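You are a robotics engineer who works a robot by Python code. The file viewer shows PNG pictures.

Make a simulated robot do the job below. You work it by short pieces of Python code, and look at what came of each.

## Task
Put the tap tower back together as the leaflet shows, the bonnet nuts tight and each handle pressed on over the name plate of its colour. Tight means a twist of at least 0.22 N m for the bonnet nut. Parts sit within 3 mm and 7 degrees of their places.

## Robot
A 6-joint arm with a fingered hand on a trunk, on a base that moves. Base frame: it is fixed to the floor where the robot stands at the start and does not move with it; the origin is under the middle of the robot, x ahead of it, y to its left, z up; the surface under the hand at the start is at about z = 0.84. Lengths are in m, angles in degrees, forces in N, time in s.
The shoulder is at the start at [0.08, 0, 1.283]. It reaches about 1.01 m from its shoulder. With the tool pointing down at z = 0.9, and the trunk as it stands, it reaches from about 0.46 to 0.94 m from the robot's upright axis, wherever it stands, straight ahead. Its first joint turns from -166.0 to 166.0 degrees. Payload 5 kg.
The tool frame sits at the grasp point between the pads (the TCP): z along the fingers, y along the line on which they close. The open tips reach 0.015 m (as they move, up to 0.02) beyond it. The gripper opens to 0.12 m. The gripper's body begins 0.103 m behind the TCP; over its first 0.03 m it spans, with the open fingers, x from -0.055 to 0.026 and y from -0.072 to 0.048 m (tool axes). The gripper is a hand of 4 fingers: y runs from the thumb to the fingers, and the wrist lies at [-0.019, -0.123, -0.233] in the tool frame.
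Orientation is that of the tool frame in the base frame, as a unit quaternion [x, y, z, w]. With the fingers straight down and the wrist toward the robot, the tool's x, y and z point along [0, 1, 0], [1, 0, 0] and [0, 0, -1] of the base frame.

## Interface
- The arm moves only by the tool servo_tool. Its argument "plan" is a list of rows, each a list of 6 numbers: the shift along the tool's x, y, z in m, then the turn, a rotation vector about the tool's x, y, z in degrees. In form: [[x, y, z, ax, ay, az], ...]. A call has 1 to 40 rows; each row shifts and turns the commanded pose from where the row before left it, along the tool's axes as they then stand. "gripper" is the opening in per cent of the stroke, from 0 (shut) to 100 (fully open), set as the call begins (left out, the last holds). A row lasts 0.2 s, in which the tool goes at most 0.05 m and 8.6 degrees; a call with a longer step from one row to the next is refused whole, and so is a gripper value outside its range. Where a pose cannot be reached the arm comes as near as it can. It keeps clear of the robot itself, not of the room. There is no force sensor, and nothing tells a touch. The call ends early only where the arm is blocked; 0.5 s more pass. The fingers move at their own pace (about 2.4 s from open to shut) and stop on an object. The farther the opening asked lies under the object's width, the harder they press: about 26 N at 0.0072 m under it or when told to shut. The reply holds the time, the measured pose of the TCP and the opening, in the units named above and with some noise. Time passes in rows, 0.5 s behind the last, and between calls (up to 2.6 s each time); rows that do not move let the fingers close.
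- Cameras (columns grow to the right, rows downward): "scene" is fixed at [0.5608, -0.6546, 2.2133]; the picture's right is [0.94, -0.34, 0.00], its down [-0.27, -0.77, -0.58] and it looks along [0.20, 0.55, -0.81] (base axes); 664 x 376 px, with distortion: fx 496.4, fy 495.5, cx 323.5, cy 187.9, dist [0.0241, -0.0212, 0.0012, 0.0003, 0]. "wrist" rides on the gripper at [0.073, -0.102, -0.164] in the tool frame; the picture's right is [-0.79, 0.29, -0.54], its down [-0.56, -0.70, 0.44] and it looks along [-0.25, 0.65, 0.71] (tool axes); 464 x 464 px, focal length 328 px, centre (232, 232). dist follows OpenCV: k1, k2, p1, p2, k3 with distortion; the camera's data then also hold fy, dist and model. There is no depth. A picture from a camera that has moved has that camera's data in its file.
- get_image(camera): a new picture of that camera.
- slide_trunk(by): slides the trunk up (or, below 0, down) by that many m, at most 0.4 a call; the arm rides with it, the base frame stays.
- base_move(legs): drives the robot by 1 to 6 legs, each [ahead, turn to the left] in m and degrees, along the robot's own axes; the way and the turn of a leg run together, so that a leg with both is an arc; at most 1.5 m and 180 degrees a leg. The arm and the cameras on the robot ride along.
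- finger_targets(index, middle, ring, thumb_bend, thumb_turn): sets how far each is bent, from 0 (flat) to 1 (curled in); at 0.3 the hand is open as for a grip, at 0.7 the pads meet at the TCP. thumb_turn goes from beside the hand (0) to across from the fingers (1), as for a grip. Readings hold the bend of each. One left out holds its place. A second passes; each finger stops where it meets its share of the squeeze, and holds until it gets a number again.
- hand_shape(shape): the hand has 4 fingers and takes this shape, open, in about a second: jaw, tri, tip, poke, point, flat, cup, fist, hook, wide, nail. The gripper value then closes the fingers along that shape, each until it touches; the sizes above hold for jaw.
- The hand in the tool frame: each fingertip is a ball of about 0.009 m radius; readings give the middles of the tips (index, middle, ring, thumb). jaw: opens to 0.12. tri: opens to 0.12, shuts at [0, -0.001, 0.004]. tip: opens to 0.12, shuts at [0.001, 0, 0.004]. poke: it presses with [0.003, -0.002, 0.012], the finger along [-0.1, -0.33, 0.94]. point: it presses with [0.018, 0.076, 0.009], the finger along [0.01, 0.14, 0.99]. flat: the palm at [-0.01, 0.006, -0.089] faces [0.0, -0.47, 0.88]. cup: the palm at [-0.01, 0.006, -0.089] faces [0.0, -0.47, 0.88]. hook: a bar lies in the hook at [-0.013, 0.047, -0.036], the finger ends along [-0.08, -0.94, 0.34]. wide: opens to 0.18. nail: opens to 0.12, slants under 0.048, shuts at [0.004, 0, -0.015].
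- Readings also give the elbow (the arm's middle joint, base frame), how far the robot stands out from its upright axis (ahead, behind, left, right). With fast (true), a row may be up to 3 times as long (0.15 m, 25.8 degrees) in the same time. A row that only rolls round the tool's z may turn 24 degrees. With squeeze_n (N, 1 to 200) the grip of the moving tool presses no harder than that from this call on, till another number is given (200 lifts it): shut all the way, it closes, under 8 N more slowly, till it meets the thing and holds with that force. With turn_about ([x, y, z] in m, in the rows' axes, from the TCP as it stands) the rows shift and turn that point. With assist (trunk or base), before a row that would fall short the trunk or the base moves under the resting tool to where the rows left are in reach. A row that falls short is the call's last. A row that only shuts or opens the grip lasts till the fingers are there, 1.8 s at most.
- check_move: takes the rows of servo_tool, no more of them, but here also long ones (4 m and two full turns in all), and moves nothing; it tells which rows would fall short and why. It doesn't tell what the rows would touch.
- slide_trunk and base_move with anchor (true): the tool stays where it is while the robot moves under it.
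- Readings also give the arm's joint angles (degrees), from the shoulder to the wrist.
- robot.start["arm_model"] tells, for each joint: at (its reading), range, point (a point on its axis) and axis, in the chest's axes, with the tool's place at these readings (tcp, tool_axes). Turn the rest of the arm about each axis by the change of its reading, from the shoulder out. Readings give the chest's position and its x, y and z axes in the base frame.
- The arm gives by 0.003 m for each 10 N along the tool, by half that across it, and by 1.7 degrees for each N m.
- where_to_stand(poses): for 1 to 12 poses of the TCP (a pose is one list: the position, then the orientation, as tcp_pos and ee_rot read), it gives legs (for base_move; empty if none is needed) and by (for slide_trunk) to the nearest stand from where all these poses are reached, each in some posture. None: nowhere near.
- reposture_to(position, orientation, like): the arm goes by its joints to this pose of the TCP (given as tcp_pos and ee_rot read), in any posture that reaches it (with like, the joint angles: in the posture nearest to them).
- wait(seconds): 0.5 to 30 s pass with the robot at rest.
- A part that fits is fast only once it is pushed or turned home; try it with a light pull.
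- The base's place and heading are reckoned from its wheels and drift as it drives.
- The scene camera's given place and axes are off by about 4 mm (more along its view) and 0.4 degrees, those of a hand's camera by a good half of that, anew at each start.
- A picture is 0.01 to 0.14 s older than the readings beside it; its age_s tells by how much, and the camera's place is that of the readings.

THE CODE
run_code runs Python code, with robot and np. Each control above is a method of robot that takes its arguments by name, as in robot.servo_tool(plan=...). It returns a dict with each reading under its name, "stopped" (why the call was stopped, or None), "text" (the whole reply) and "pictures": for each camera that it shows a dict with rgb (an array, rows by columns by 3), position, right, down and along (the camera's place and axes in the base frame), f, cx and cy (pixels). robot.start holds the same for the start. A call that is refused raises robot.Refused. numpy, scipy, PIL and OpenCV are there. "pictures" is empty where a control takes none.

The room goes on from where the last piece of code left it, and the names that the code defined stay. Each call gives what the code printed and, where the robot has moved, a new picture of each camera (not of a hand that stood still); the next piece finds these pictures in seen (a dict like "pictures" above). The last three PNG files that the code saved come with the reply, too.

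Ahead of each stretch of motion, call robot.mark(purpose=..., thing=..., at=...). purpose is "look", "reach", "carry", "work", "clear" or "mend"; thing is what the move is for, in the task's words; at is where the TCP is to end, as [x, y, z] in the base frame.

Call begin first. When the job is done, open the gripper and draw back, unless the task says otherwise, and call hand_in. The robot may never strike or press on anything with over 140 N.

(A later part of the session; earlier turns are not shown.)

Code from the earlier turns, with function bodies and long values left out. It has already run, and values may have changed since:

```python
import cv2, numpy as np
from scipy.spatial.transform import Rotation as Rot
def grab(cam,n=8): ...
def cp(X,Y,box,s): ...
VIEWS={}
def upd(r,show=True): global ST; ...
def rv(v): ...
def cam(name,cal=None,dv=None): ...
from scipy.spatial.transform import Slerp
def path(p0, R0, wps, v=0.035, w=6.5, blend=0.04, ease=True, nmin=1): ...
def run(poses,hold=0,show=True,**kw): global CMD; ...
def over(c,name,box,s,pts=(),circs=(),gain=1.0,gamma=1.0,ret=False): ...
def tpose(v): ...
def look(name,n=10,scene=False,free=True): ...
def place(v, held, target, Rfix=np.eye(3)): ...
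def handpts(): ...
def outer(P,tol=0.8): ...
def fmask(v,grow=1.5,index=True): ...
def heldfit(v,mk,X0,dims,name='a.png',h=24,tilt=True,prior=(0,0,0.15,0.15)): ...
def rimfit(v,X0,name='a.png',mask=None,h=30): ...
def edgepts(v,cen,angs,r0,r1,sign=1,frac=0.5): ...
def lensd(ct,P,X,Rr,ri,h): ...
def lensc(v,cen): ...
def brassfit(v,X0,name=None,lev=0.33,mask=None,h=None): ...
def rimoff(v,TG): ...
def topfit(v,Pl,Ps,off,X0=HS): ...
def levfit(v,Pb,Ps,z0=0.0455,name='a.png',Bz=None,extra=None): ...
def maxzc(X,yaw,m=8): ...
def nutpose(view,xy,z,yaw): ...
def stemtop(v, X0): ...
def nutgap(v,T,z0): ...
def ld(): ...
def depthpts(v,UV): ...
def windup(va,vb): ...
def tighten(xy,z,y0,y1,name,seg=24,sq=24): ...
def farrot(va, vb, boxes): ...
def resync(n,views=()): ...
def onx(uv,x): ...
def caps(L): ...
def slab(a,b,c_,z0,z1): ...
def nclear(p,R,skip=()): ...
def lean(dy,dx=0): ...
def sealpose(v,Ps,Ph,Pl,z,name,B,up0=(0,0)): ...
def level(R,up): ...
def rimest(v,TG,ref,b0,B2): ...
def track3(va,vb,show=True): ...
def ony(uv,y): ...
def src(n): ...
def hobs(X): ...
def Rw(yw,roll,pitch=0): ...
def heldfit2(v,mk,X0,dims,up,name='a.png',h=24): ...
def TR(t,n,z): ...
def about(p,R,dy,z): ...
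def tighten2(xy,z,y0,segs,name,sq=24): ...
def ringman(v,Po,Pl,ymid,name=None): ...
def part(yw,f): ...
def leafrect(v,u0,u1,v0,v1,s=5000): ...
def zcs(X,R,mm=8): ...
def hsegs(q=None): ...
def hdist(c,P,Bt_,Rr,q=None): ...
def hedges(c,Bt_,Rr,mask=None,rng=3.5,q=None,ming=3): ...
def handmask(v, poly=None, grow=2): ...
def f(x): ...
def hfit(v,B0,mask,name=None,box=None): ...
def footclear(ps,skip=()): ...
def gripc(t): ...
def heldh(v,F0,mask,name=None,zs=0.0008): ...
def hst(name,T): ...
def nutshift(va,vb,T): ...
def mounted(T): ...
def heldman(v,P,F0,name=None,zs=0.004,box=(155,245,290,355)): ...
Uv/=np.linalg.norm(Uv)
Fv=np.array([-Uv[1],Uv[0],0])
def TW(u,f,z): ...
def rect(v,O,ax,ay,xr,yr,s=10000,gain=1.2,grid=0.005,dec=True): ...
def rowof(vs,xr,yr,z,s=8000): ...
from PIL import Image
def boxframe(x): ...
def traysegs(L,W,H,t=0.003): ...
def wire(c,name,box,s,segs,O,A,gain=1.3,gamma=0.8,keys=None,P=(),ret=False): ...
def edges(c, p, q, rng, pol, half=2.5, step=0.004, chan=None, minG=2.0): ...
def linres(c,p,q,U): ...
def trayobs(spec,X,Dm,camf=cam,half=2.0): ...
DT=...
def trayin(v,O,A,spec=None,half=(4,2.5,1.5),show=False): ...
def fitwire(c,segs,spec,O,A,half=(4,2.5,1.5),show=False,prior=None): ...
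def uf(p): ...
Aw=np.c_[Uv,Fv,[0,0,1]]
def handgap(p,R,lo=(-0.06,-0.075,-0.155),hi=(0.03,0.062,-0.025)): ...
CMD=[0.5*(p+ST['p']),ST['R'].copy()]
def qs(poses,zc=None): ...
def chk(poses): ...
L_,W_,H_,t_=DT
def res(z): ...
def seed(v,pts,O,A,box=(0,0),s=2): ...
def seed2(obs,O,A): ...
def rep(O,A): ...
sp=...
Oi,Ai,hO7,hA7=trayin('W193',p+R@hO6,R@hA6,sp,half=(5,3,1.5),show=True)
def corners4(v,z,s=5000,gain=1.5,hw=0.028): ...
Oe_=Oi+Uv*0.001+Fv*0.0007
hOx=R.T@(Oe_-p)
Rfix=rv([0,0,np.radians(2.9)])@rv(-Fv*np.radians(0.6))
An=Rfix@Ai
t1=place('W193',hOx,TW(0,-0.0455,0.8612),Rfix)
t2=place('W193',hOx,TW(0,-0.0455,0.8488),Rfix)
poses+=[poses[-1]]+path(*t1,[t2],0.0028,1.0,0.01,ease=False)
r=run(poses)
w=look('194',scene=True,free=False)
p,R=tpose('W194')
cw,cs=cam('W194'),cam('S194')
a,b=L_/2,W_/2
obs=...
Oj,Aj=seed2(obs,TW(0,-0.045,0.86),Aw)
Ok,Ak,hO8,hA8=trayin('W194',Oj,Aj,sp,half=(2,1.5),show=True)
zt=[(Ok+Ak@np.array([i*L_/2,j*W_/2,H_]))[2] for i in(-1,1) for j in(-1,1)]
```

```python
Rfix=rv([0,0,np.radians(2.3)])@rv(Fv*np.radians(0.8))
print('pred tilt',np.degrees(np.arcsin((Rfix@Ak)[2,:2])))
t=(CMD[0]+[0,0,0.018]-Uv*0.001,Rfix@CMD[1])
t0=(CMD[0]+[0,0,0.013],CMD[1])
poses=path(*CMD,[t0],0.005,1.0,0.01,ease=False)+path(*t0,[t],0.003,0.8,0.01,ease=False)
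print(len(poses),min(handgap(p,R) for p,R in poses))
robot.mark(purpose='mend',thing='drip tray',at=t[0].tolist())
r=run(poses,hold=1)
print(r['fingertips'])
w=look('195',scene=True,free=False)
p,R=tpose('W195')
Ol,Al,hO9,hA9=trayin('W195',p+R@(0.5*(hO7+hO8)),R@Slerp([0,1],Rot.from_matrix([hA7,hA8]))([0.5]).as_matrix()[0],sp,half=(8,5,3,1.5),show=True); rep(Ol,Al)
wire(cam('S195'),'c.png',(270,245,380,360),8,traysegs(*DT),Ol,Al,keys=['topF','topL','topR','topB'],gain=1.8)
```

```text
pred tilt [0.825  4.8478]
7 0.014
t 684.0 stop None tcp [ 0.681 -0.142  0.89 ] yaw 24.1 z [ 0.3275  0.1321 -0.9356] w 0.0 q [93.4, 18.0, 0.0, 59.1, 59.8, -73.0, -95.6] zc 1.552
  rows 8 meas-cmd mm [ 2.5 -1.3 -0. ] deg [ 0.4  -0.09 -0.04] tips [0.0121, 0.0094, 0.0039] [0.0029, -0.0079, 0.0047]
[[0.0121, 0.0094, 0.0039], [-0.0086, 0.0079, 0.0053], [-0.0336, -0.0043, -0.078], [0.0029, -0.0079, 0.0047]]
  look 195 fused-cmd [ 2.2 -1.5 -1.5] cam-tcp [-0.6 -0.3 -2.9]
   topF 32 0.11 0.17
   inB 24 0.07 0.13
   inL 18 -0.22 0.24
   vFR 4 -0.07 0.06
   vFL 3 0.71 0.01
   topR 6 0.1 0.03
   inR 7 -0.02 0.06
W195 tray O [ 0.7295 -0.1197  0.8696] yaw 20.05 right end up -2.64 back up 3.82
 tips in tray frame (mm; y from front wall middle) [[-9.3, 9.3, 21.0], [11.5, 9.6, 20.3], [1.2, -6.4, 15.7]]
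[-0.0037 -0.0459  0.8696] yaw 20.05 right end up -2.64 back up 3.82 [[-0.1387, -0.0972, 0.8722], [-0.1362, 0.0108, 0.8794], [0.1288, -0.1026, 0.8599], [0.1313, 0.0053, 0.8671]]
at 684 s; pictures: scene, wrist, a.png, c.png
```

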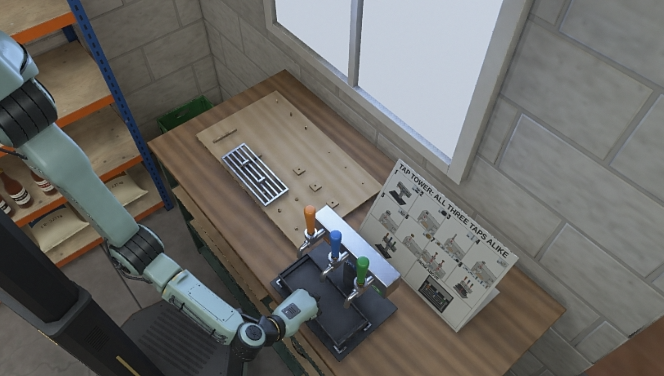

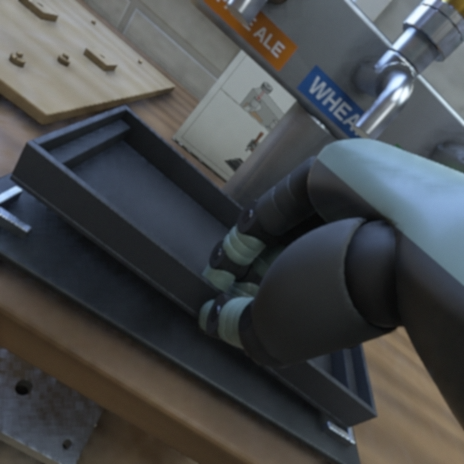

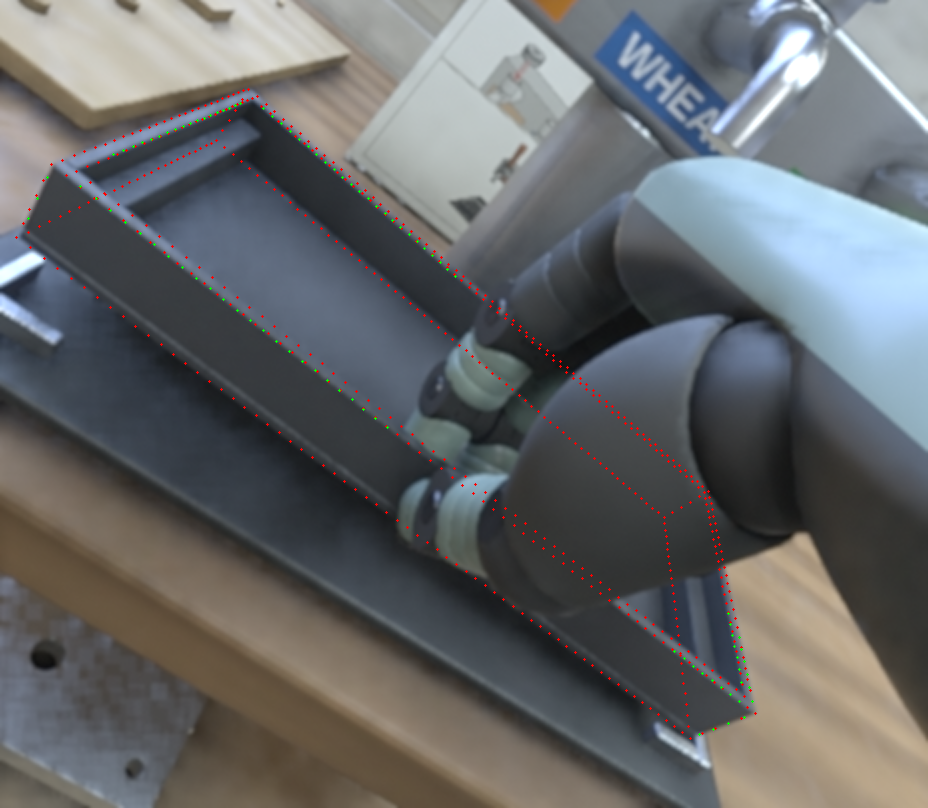

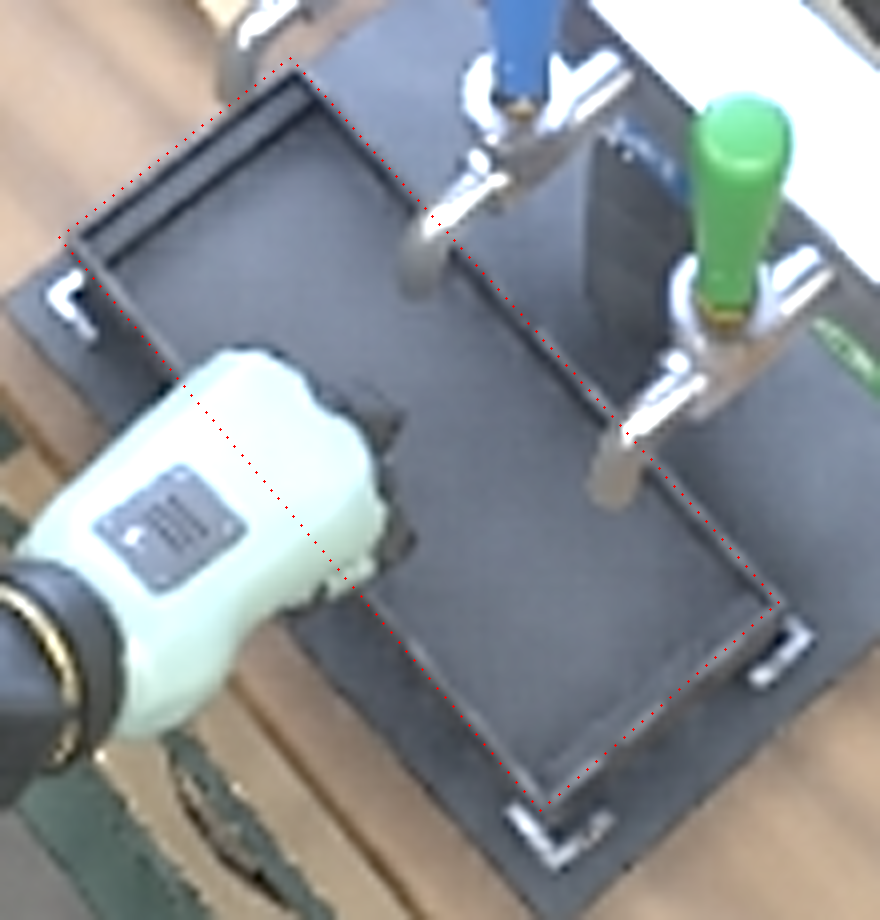

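```python
p,R=tpose('W195')
hFR=R.T@(Ol+Al@np.array([L_/2,-W_/2,0])-p)
Ry=rv([0,0,np.radians(1.0)]); Rl=Ry@rv(-Fv*np.radians(2.64))
print('tilts',np.degrees(np.arcsin((Ry@Al)[2,:2])),np.degrees(np.arcsin((Rl@Al)[2,:2])))
PA=place('W195',hFR,TW(0.130,-0.0965,0.862),Ry)
PB=place('W195',hFR,TW(0.1305,-0.0965,0.8515),Ry)
PC=place('W195',hFR,TW(0.1345,-0.0965,0.851),Ry)
PD=place('W195',hFR,TW(0.1345,-0.0965,0.8503),Rl)
PE=place('W195',hFR,TW(0.1345,-0.1012,0.8503),Rl)
poses=[];cur=CMD
for t,v,w_ in[(PA,0.003,0.6),(PB,0.003,1),(PC,0.0025,1),(PD,0.002,0.9),(PE,0.0018,1)]:
    poses+=path(*cur,[t],v,w_,0.01,ease=False); cur=t
    print(uf(t[0]),len(poses))
print(min(handgap(p,R) for p,R in poses))
robot.mark(purpose='carry',thing='drip tray',at=PE[0].tolist())
r=run(poses)
print(r['fingertips'])
w=look('196',scene=True,free=False)
p,R=tpose('W196')
Om,Am,hO10,hA10=trayin('W196',p+R@hO9,R@hA9,sp,half=(8,5,3,1.5),show=True); rep(Om,Am)
wire(cam('S196'),'c.png',(270,245,380,360),8,traysegs(*DT),Om,Am,keys=['topF','topL','topR','topB'],gain=1.8)
Image.fromarray(np.clip(w['rgb']*1.6,0,255).astype(np.uint8)).resize((928,928),Image.LANCZOS).save('b.png')
```

```text
tilts [-2.6351  3.8209] [0.0043 3.8792]
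[-0.0015 -0.0972  0.8922] 2
[-0.001  -0.0972  0.8817] 6
[ 0.003  -0.0972  0.8812] 8
[ 0.0018 -0.0972  0.8745] 12
[ 0.0018 -0.1019  0.8745] 15
0.01
t 687.5 stop None tcp [ 0.6807 -0.1457  0.8743] yaw 26.3 z [ 0.3455  0.0984 -0.9333] w 0.0 q [93.5, 18.9, 0.0, 55.1, 60.8, -70.9, -101.4] zc 1.553
  rows 15 meas-cmd mm [ 1.4 -0.5 -0.2] deg [ 0.38 -0.34  0.09] tips [0.0121, 0.0094, 0.0039] [0.0029, -0.0079, 0.0047]
[[0.0121, 0.0094, 0.0039], [-0.0086, 0.0079, 0.0053], [-0.0336, -0.0043, -0.078], [0.0029, -0.0079, 0.0047]]
  look 196 fused-cmd [ 1.8 -0.4 -0.6] cam-tcp [ 0.8  0.2 -0.8]
   topF 32 0.06 0.17
   inB 24 0.01 0.11
   inL 18 0.0 0.05
   vFR 4 -0.22 0.32
   topR 8 0.09 0.1
   inR 7 -0.01 0.08
W196 tray O [ 0.7303 -0.1227  0.8554] yaw 20.78 right end up 0.18 back up 4.54
 tips in tray frame (mm; y from front wall middle) [[-8.7, 8.7, 21.0], [12.1, 9.3, 20.3], [2.0, -6.9, 15.8]]
[-0.0006 -0.0462  0.8554] yaw 20.78 right end up 0.18 back up 4.54 [[-0.1351, -0.0986, 0.8507], [-0.1339, 0.0093, 0.8593], [0.1327, -0.1016, 0.8515], [0.1339, 0.0063, 0.8601]]
at 687 s; pictures: scene, wrist, a.png, c.png, b.png
```

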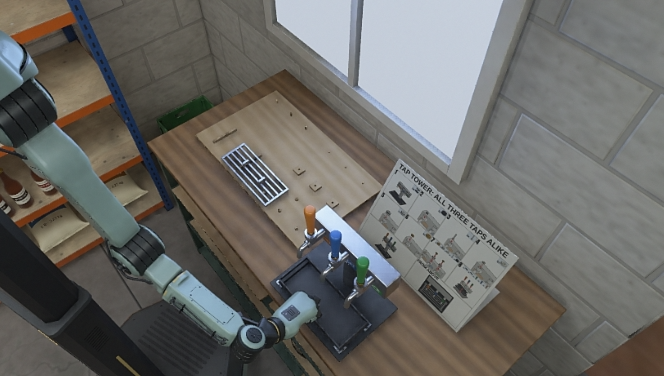

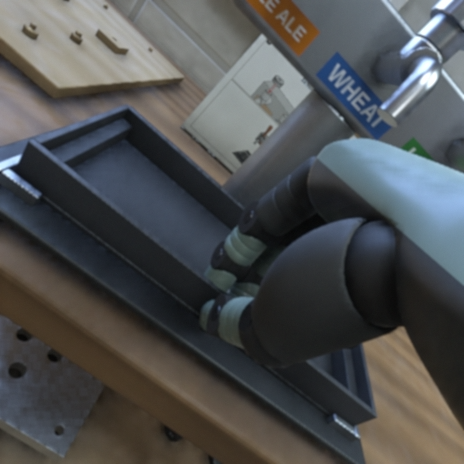

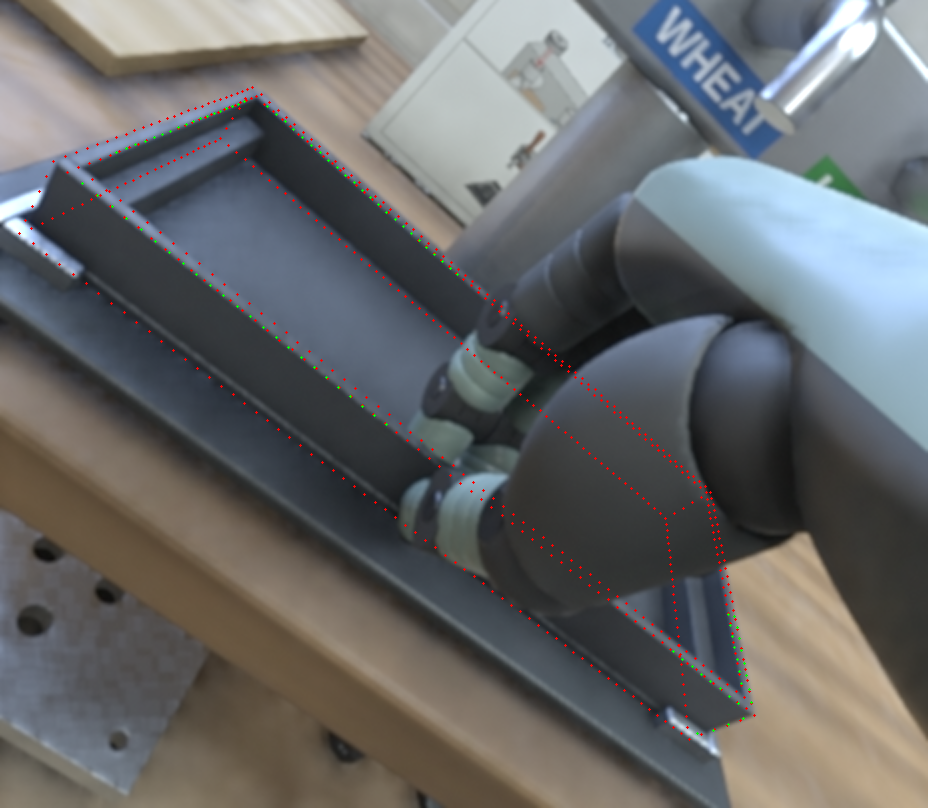

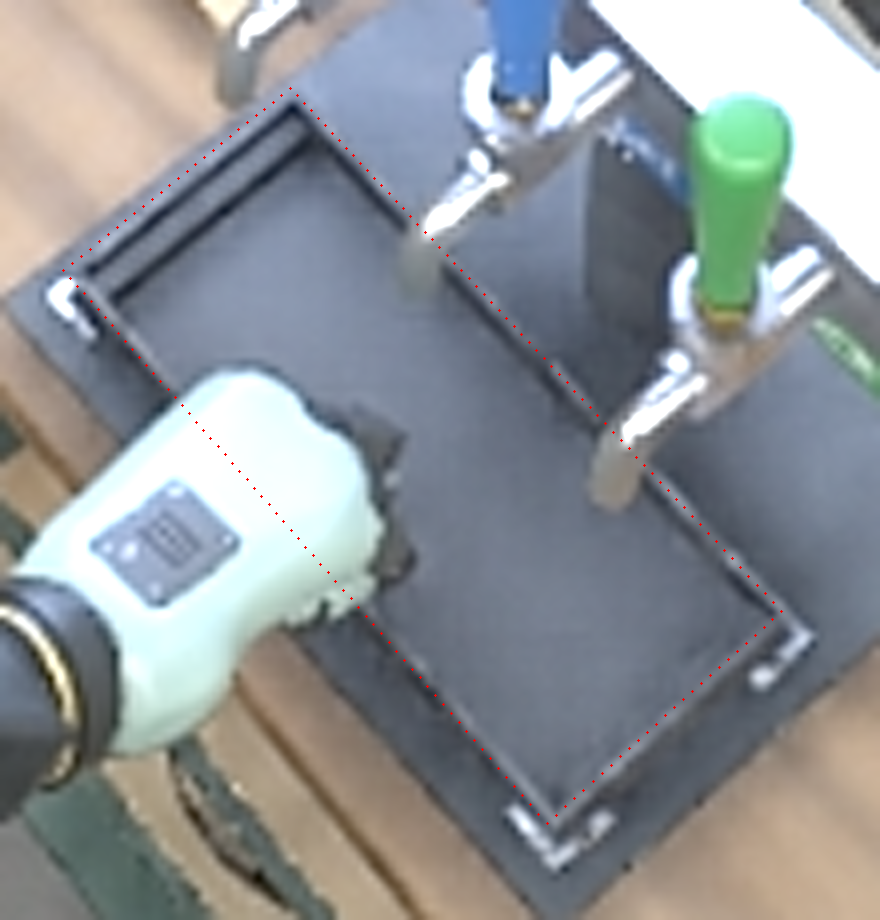

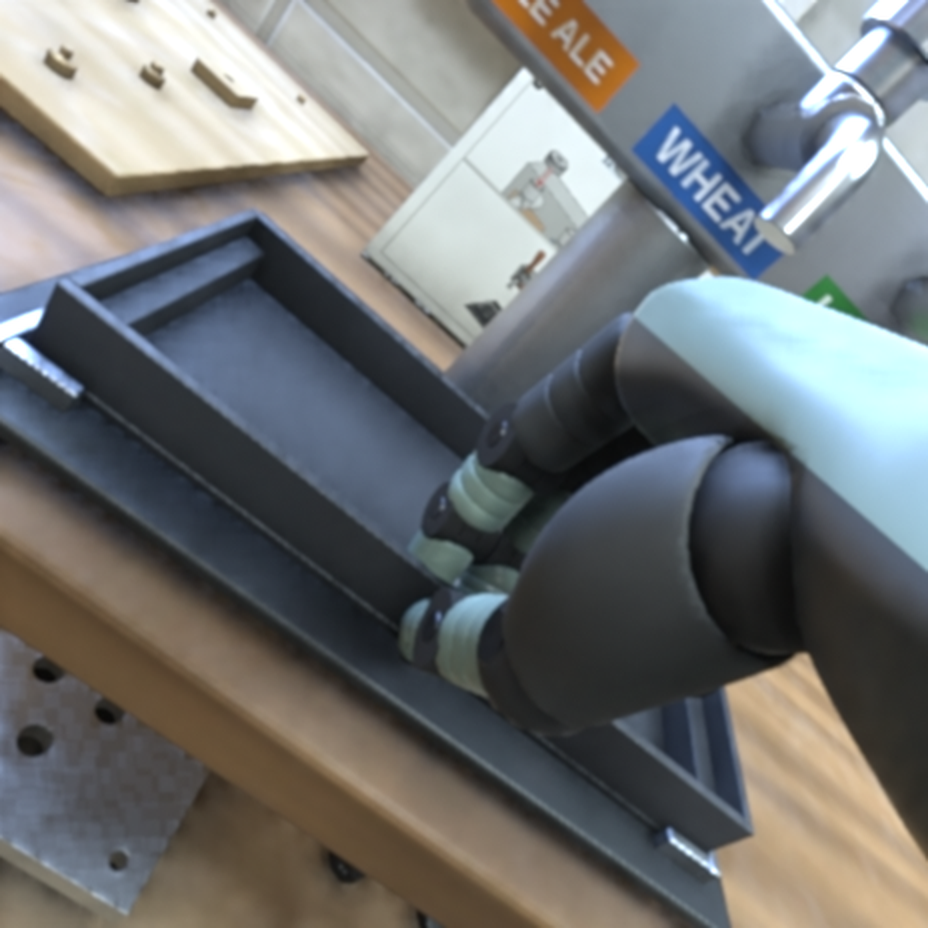

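```python
robot.mark(purpose='clear',thing='drip tray',at=(CMD[0]-0.035*CMD[1][:,2]).tolist())
r=run([],hold=1,gripper=15,squeeze_n=200)
print(r['fingertips'])
w=look('197',scene=True,free=False)
Rb=rv(-Uv*np.radians(4.5))
On,An,_,_=trayin('W197',TW(-0.0006,-0.046,0.851),Aw,sp,half=(5,3,1.5),show=True); rep(On,An)
wire(cam('S197'),'c.png',(270,245,380,360),8,traysegs(*DT),On,An,keys=['topF','topL','topR','topB'],gain=1.8)
Image.fromarray(np.clip(w['rgb']*1.6,0,255).astype(np.uint8)).resize((928,928),Image.LANCZOS).save('b.png')
```

```text
t 689.2 stop None tcp [ 0.6809 -0.1461  0.8727] yaw 26.4 z [ 0.3427  0.0983 -0.9343] w 0.0195 q [93.5, 19.2, 0.0, 54.5, 60.8, -71.0, -101.8] zc 1.553
  rows 1 meas-cmd mm [ 1.6 -0.9 -1.8] deg [ 0.32 -0.18  0.25] tips [0.0112, 0.0174, 0.0042] [0.0002, -0.0186, 0.0031]
[[0.0112, 0.0174, 0.0042], [-0.0111, 0.0182, 0.0035], [-0.0338, -0.0077, -0.0667], [0.0002, -0.0186, 0.0031]]
  look 197 fused-cmd [ 1.3 -0.4 -1.5] cam-tcp [-0.6  1.   0.5]
   topF 32 0.1 0.17
   inB 24 0.01 0.08
   inL 18 -0.06 0.14
   vFR 3 -0.14 0.01
   vFL 1 0.97 0.0
   topR 6 0.04 0.13
   inR 7 0.05 0.05
W197 tray O [ 0.7298 -0.123   0.8556] yaw 20.86 right end up 0.03 back up 4.40
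 tips in tray frame (mm; y from front wall middle) [[-9.0, 16.5, 21.7], [13.1, 18.8, 23.8], [5.2, -17.3, 13.2]]
[-0.0005 -0.0468  0.8556] yaw 20.86 right end up 0.03 back up 4.40 [[-0.1349, -0.0995, 0.8514], [-0.1339, 0.0084, 0.8597], [0.1329, -0.102, 0.8515], [0.1339, 0.0059, 0.8598]]
at 689 s; pictures: scene, wrist, a.png, c.png, b.png
```

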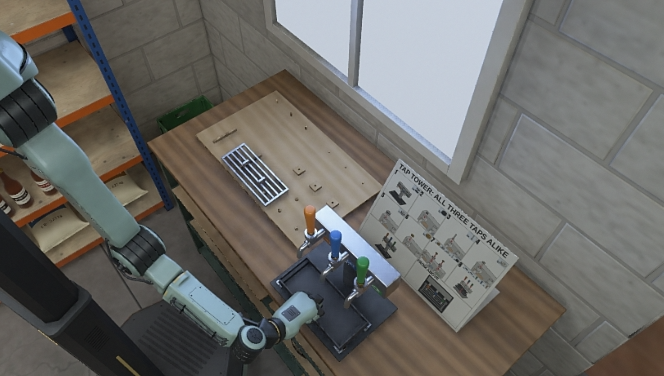

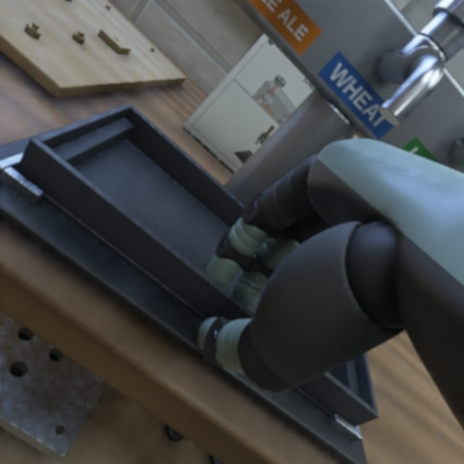

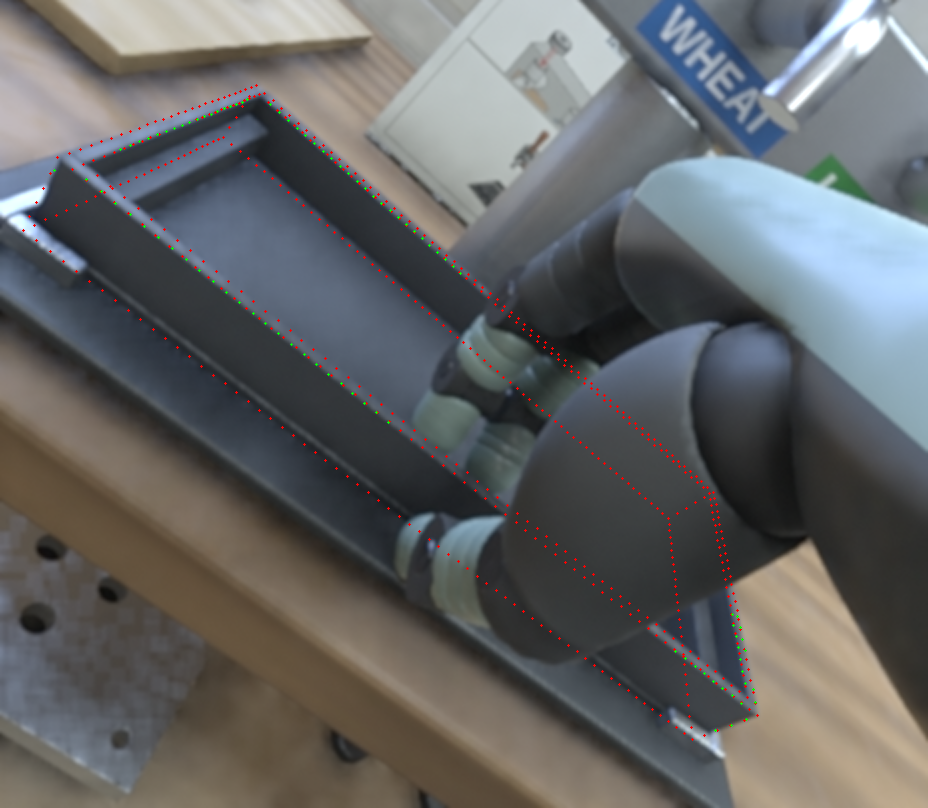

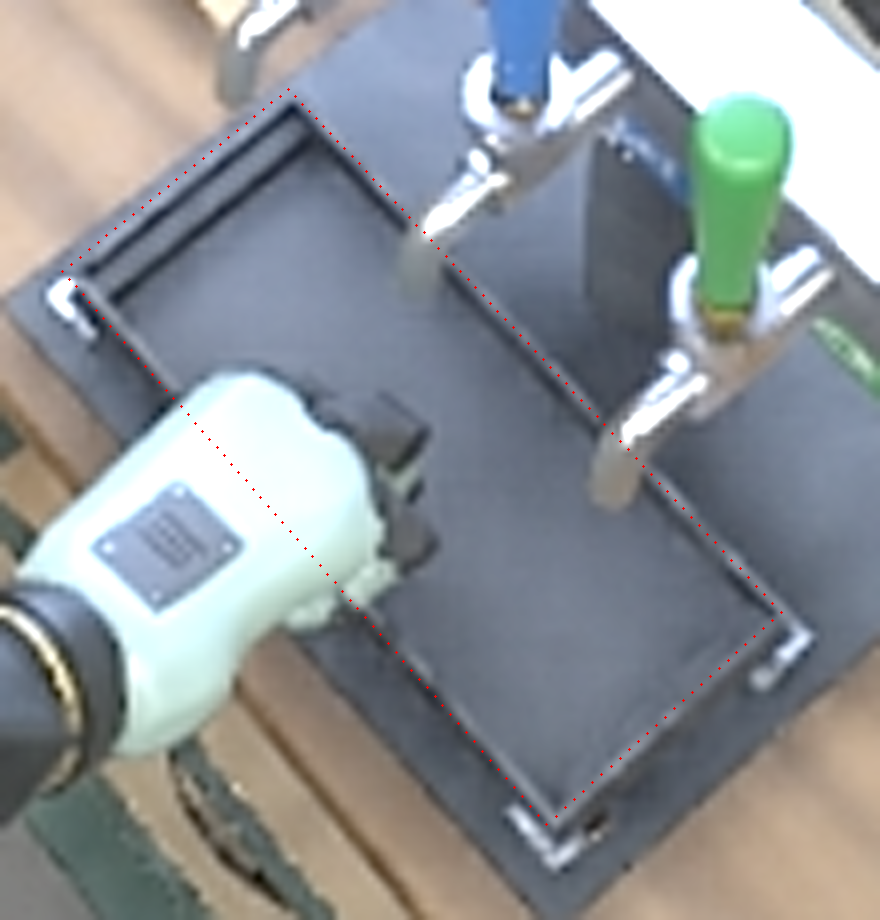

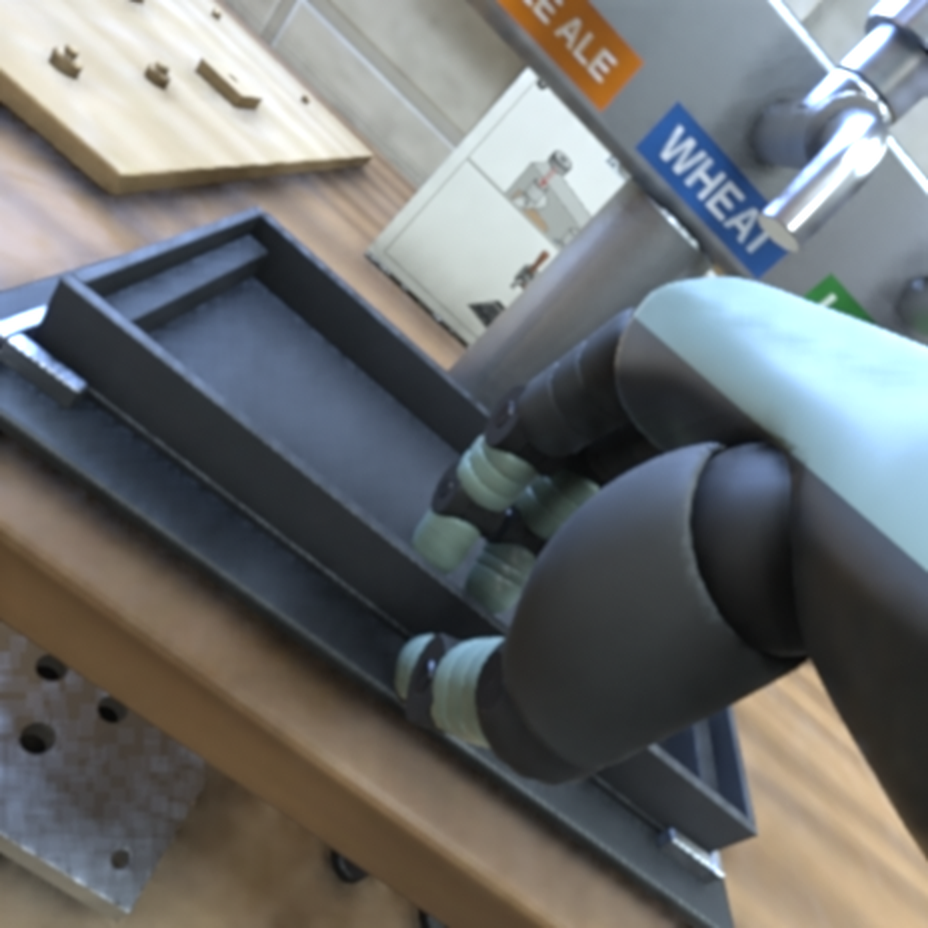

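```python
s=grab('scene',16); s['st']=ST; VIEWS['S197']=s
zt=[(On+An@np.array([i*L_/2,j*W_/2,H_]))[2] for i in(-1,1) for j in(-1,1)]
Image.fromarray(corners4('S197',zt,s=8000,gain=1.8)).save('a.png')
Image.fromarray(corners4('S197',0.8575,s=8000,gain=1.8)).save('b.png')
cw=cam('W197')
i1=over(cw,None,(0,130,60,215),8,gain=2.0,gamma=0.8,ret=True); i2=over(cw,None,(325,370,385,455),8,gain=1.6,gamma=0.8,ret=True)
Image.fromarray(np.hstack([i1,i2])).save('c.png')
print([uf(On+An@np.array([i*L_/2,j*W_/2,H_])).tolist() for i in(-1,1) for j in(-1,1)])
```

```text
[[-0.1349, -0.1016, 0.8782], [-0.1339, 0.0064, 0.8865], [0.1328, -0.1041, 0.8783], [0.1339, 0.0038, 0.8866]]
at 689 s; pictures: a.png, b.png, c.png
```

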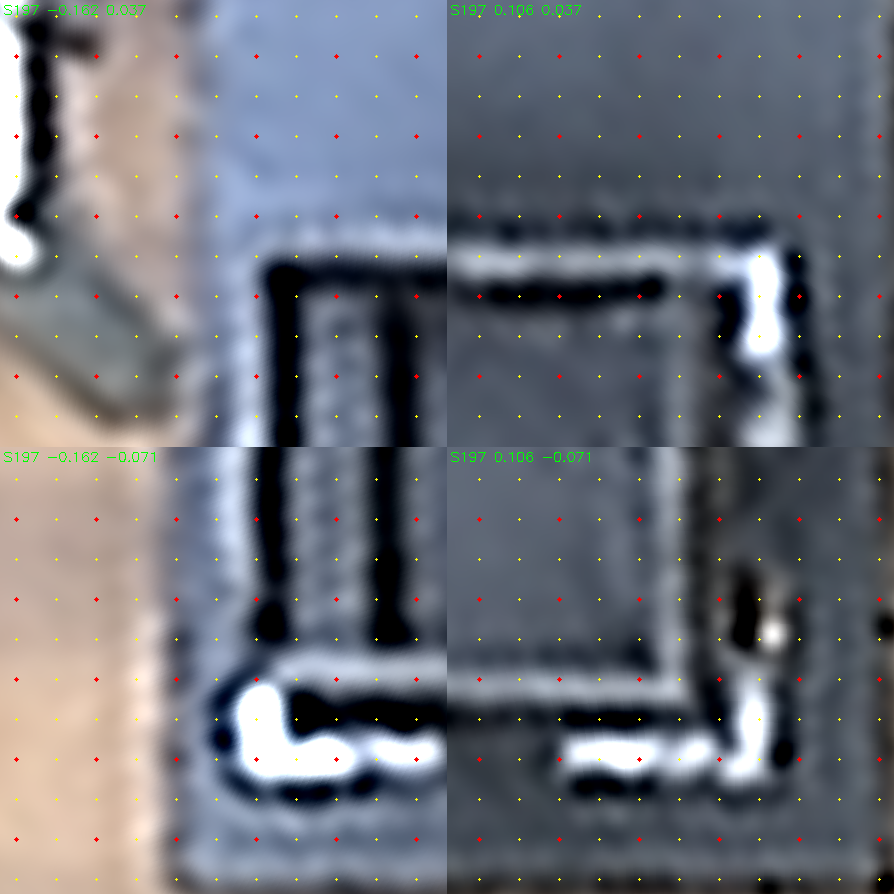

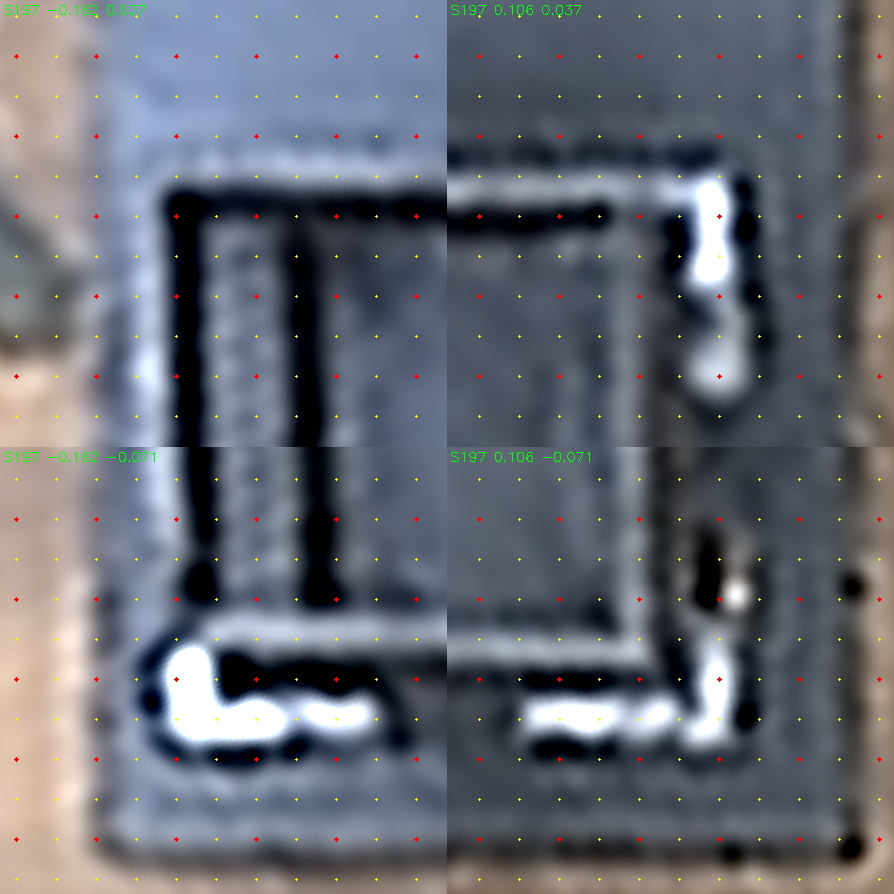

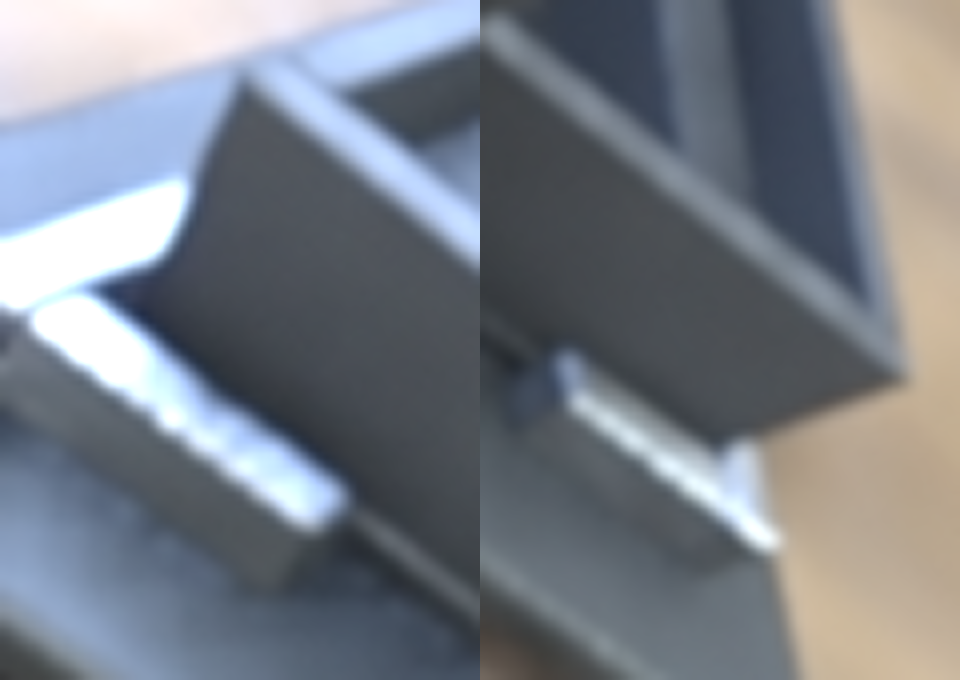

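```python
c0=CMD[0].copy(); R0=CMD[1]
ds=[(0,-0.003),(0,-0.0055),(-0.001,-0.0072),(-0.002,-0.0082),(-0.003,-0.0085),(-0.003,-0.0085),(-0.003,-0.006),(-0.003,-0.003)]
poses=[(c0+Uv*a+Fv*b,R0) for a,b in ds]
robot.mark(purpose='mend',thing='drip tray',at=poses[4][0].tolist())
r=run(poses)
w=look('198',scene=True,free=False)
Oo,Ao,_,_=trayin('W198',On,An,sp,half=(8,5,3,1.5),show=True); rep(Oo,Ao)
Oo2,Ao2,_,_=trayin('W198',TW(-0.0006,-0.047,0.851),Aw,sp,half=(8,5,3,1.5),show=True); rep(Oo2,Ao2)
over(cam('S198'),'c.png',(270,245,380,360),8,gain=1.8,gamma=0.8)
```

```text
t 691.3 stop None tcp [ 0.6781 -0.1446  0.8731] yaw 26.4 z [ 0.3427  0.0983 -0.9343] w 0.0201 q [93.8, 18.5, 0.0, 55.5, 60.6, -71.4, -101.5] zc 1.553
  rows 8 meas-cmd mm [ 2.7 -1.1 -1.4] deg [ 0.32 -0.18  0.25] tips [0.0108, 0.0169, 0.0047] [0.0002, -0.0186, 0.0031]
  look 198 fused-cmd [ 2.6 -1.2 -2. ] cam-tcp [-0.1 -0.2 -1.3]
   topF 29 -0.11 0.35
   inB 21 -0.06 0.08
   inL 8 0.05 0.71
   vFR 3 0.29 0.27
   topR 4 -0.11 0.63
   inR 7 -0.32 0.6
W198 tray O [ 0.7328 -0.1229  0.8556] yaw 20.98 right end up 0.04 back up 6.38
 tips in tray frame (mm; y from front wall middle) [[-11.4, 12.0, 22.3], [10.9, 15.3, 23.6], [2.3, -21.8, 15.7]]
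[ 0.0006 -0.044   0.8556] yaw 20.98 right end up 0.04 back up 6.38 [[-0.1337, -0.0968, 0.8495], [-0.1329, 0.0108, 0.8616], [0.1341, -0.0987, 0.8497], [0.1349, 0.0088, 0.8617]]
   topF 32 0.06 0.15
   inB 24 0.0 0.13
   inL 18 0.0 0.05
   vFR 3 -0.13 0.05
   topR 8 0.08 0.14
   inR 6 -0.0 0.05
W198 tray O [ 0.7286 -0.123   0.851 ] yaw 21.28 right end up 0.15 back up 0.18
 tips in tray frame (mm; y from front wall middle) [[-10.1, 13.9, 22.5], [12.2, 16.9, 24.1], [3.4, -19.1, 12.2]]
[-0.0009 -0.0479  0.851 ] yaw 21.28 right end up 0.15 back up 0.18 [[-0.1349, -0.1018, 0.8505], [-0.1347, 0.0065, 0.8508], [0.1329, -0.1023, 0.8512], [0.1331, 0.0059, 0.8515]]
at 691 s; pictures: scene, wrist, a.png, c.png
```

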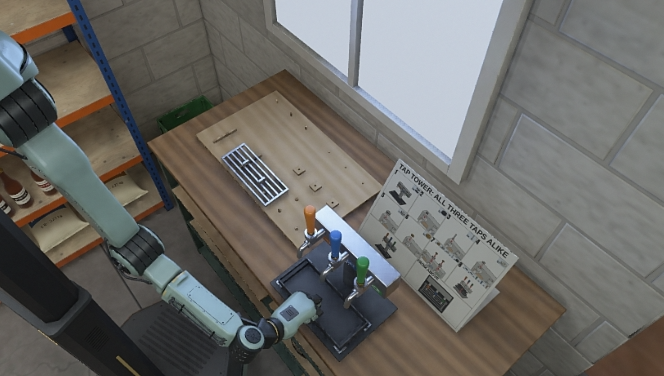

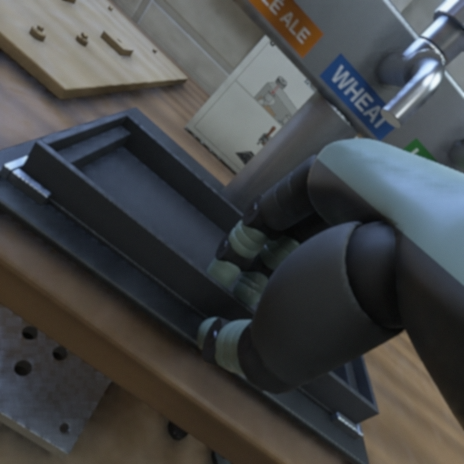

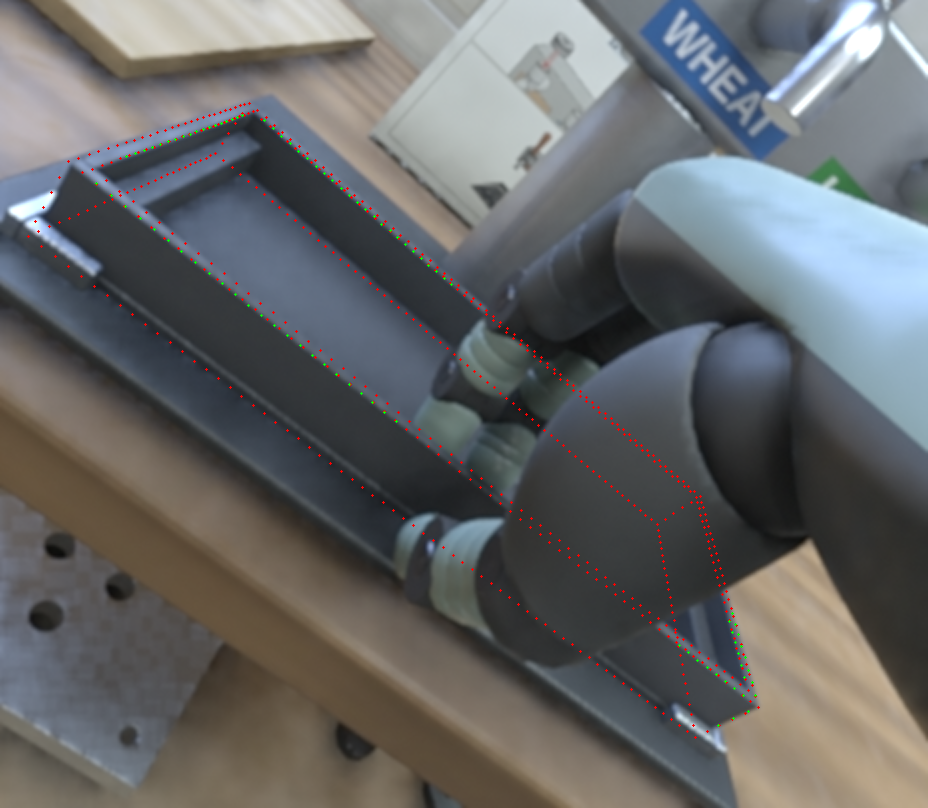

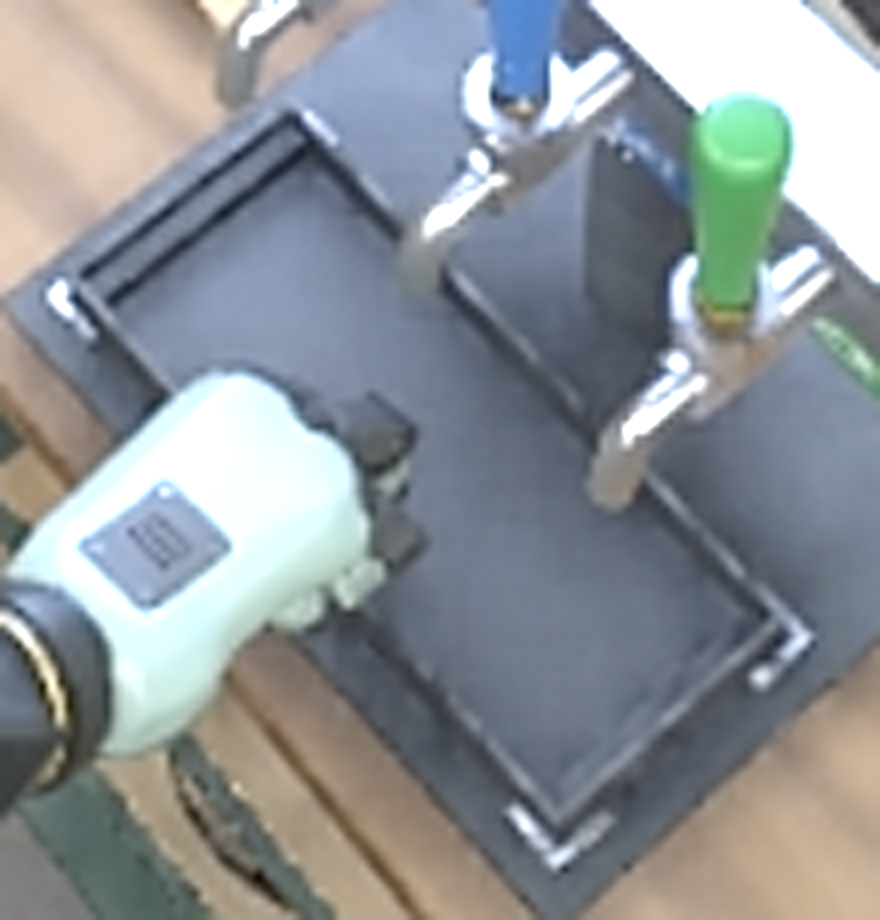

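```python
c0=CMD[0].copy(); R0=CMD[1]
ds=[(0,0.003),(0,0.0055),(-0.001,0.007),(-0.002,0.0082)]
poses=[(c0+Uv*a+Fv*b,R0) for a,b in ds]
print(min(handgap(p,R) for p,R in poses))
robot.mark(purpose='work',thing='drip tray',at=poses[-1][0].tolist())
r=run(poses)
w=look('199',scene=True,free=False)
Op,Ap,_,_=trayin('W199',Oo2+Fv*0.002,Ao2,sp,half=(5,3,1.5),show=True); rep(Op,Ap)
s=grab('scene',16); s['st']=ST; VIEWS['S199']=s
Image.fromarray(corners4('S199',0.878,s=8000,gain=1.8)).save('b.png')
cw=cam('W199')
i1=over(cw,None,(0,130,60,215),8,gain=2.0,gamma=0.8,ret=True); i2=over(cw,None,(325,370,385,455),8,gain=1.6,gamma=0.8,ret=True)
Image.fromarray(np.hstack([i1,i2])).save('c.png')
```

```text
0.015
t 692.6 stop None tcp [ 0.6839 -0.1397  0.8725] yaw 26.5 z [ 0.3412  0.0997 -0.9347] w 0.016 q [92.7, 18.6, 0.0, 55.5, 60.7, -70.5, -101.0] zc 1.553
  rows 4 meas-cmd mm [ 1.6 -1.1 -2. ] deg [ 0.37 -0.1   0.36] tips [0.0123, 0.0172, 0.0052] [0.0012, -0.0188, 0.0031]
  look 199 fused-cmd [ 1.9 -0.9 -2.1] cam-tcp [ 0.7  0.4 -0.3]
   topF 32 0.1 0.19
   inB 24 0.03 0.09
   inL 18 -0.06 0.11
   vFR 4 -0.21 0.3
   vFL 1 1.21 0.0
   topR 8 0.13 0.09
   inR 6 -0.02 0.06
W199 tray O [ 0.7278 -0.1226  0.8505] yaw 21.42 right end up 0.05 back up 0.20
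 tips in tray frame (mm; y from front wall middle) [[-13.7, 22.5, 22.4], [10.1, 25.1, 24.5], [0.3, -11.1, 12.5]]
[-0.0016 -0.0485  0.8505] yaw 21.42 right end up 0.05 back up 0.20 [[-0.1355, -0.1026, 0.8502], [-0.1355, 0.0056, 0.8506], [0.1323, -0.1026, 0.8504], [0.1323, 0.0057, 0.8508]]
at 693 s; pictures: scene, wrist, a.png, b.png, c.png
```

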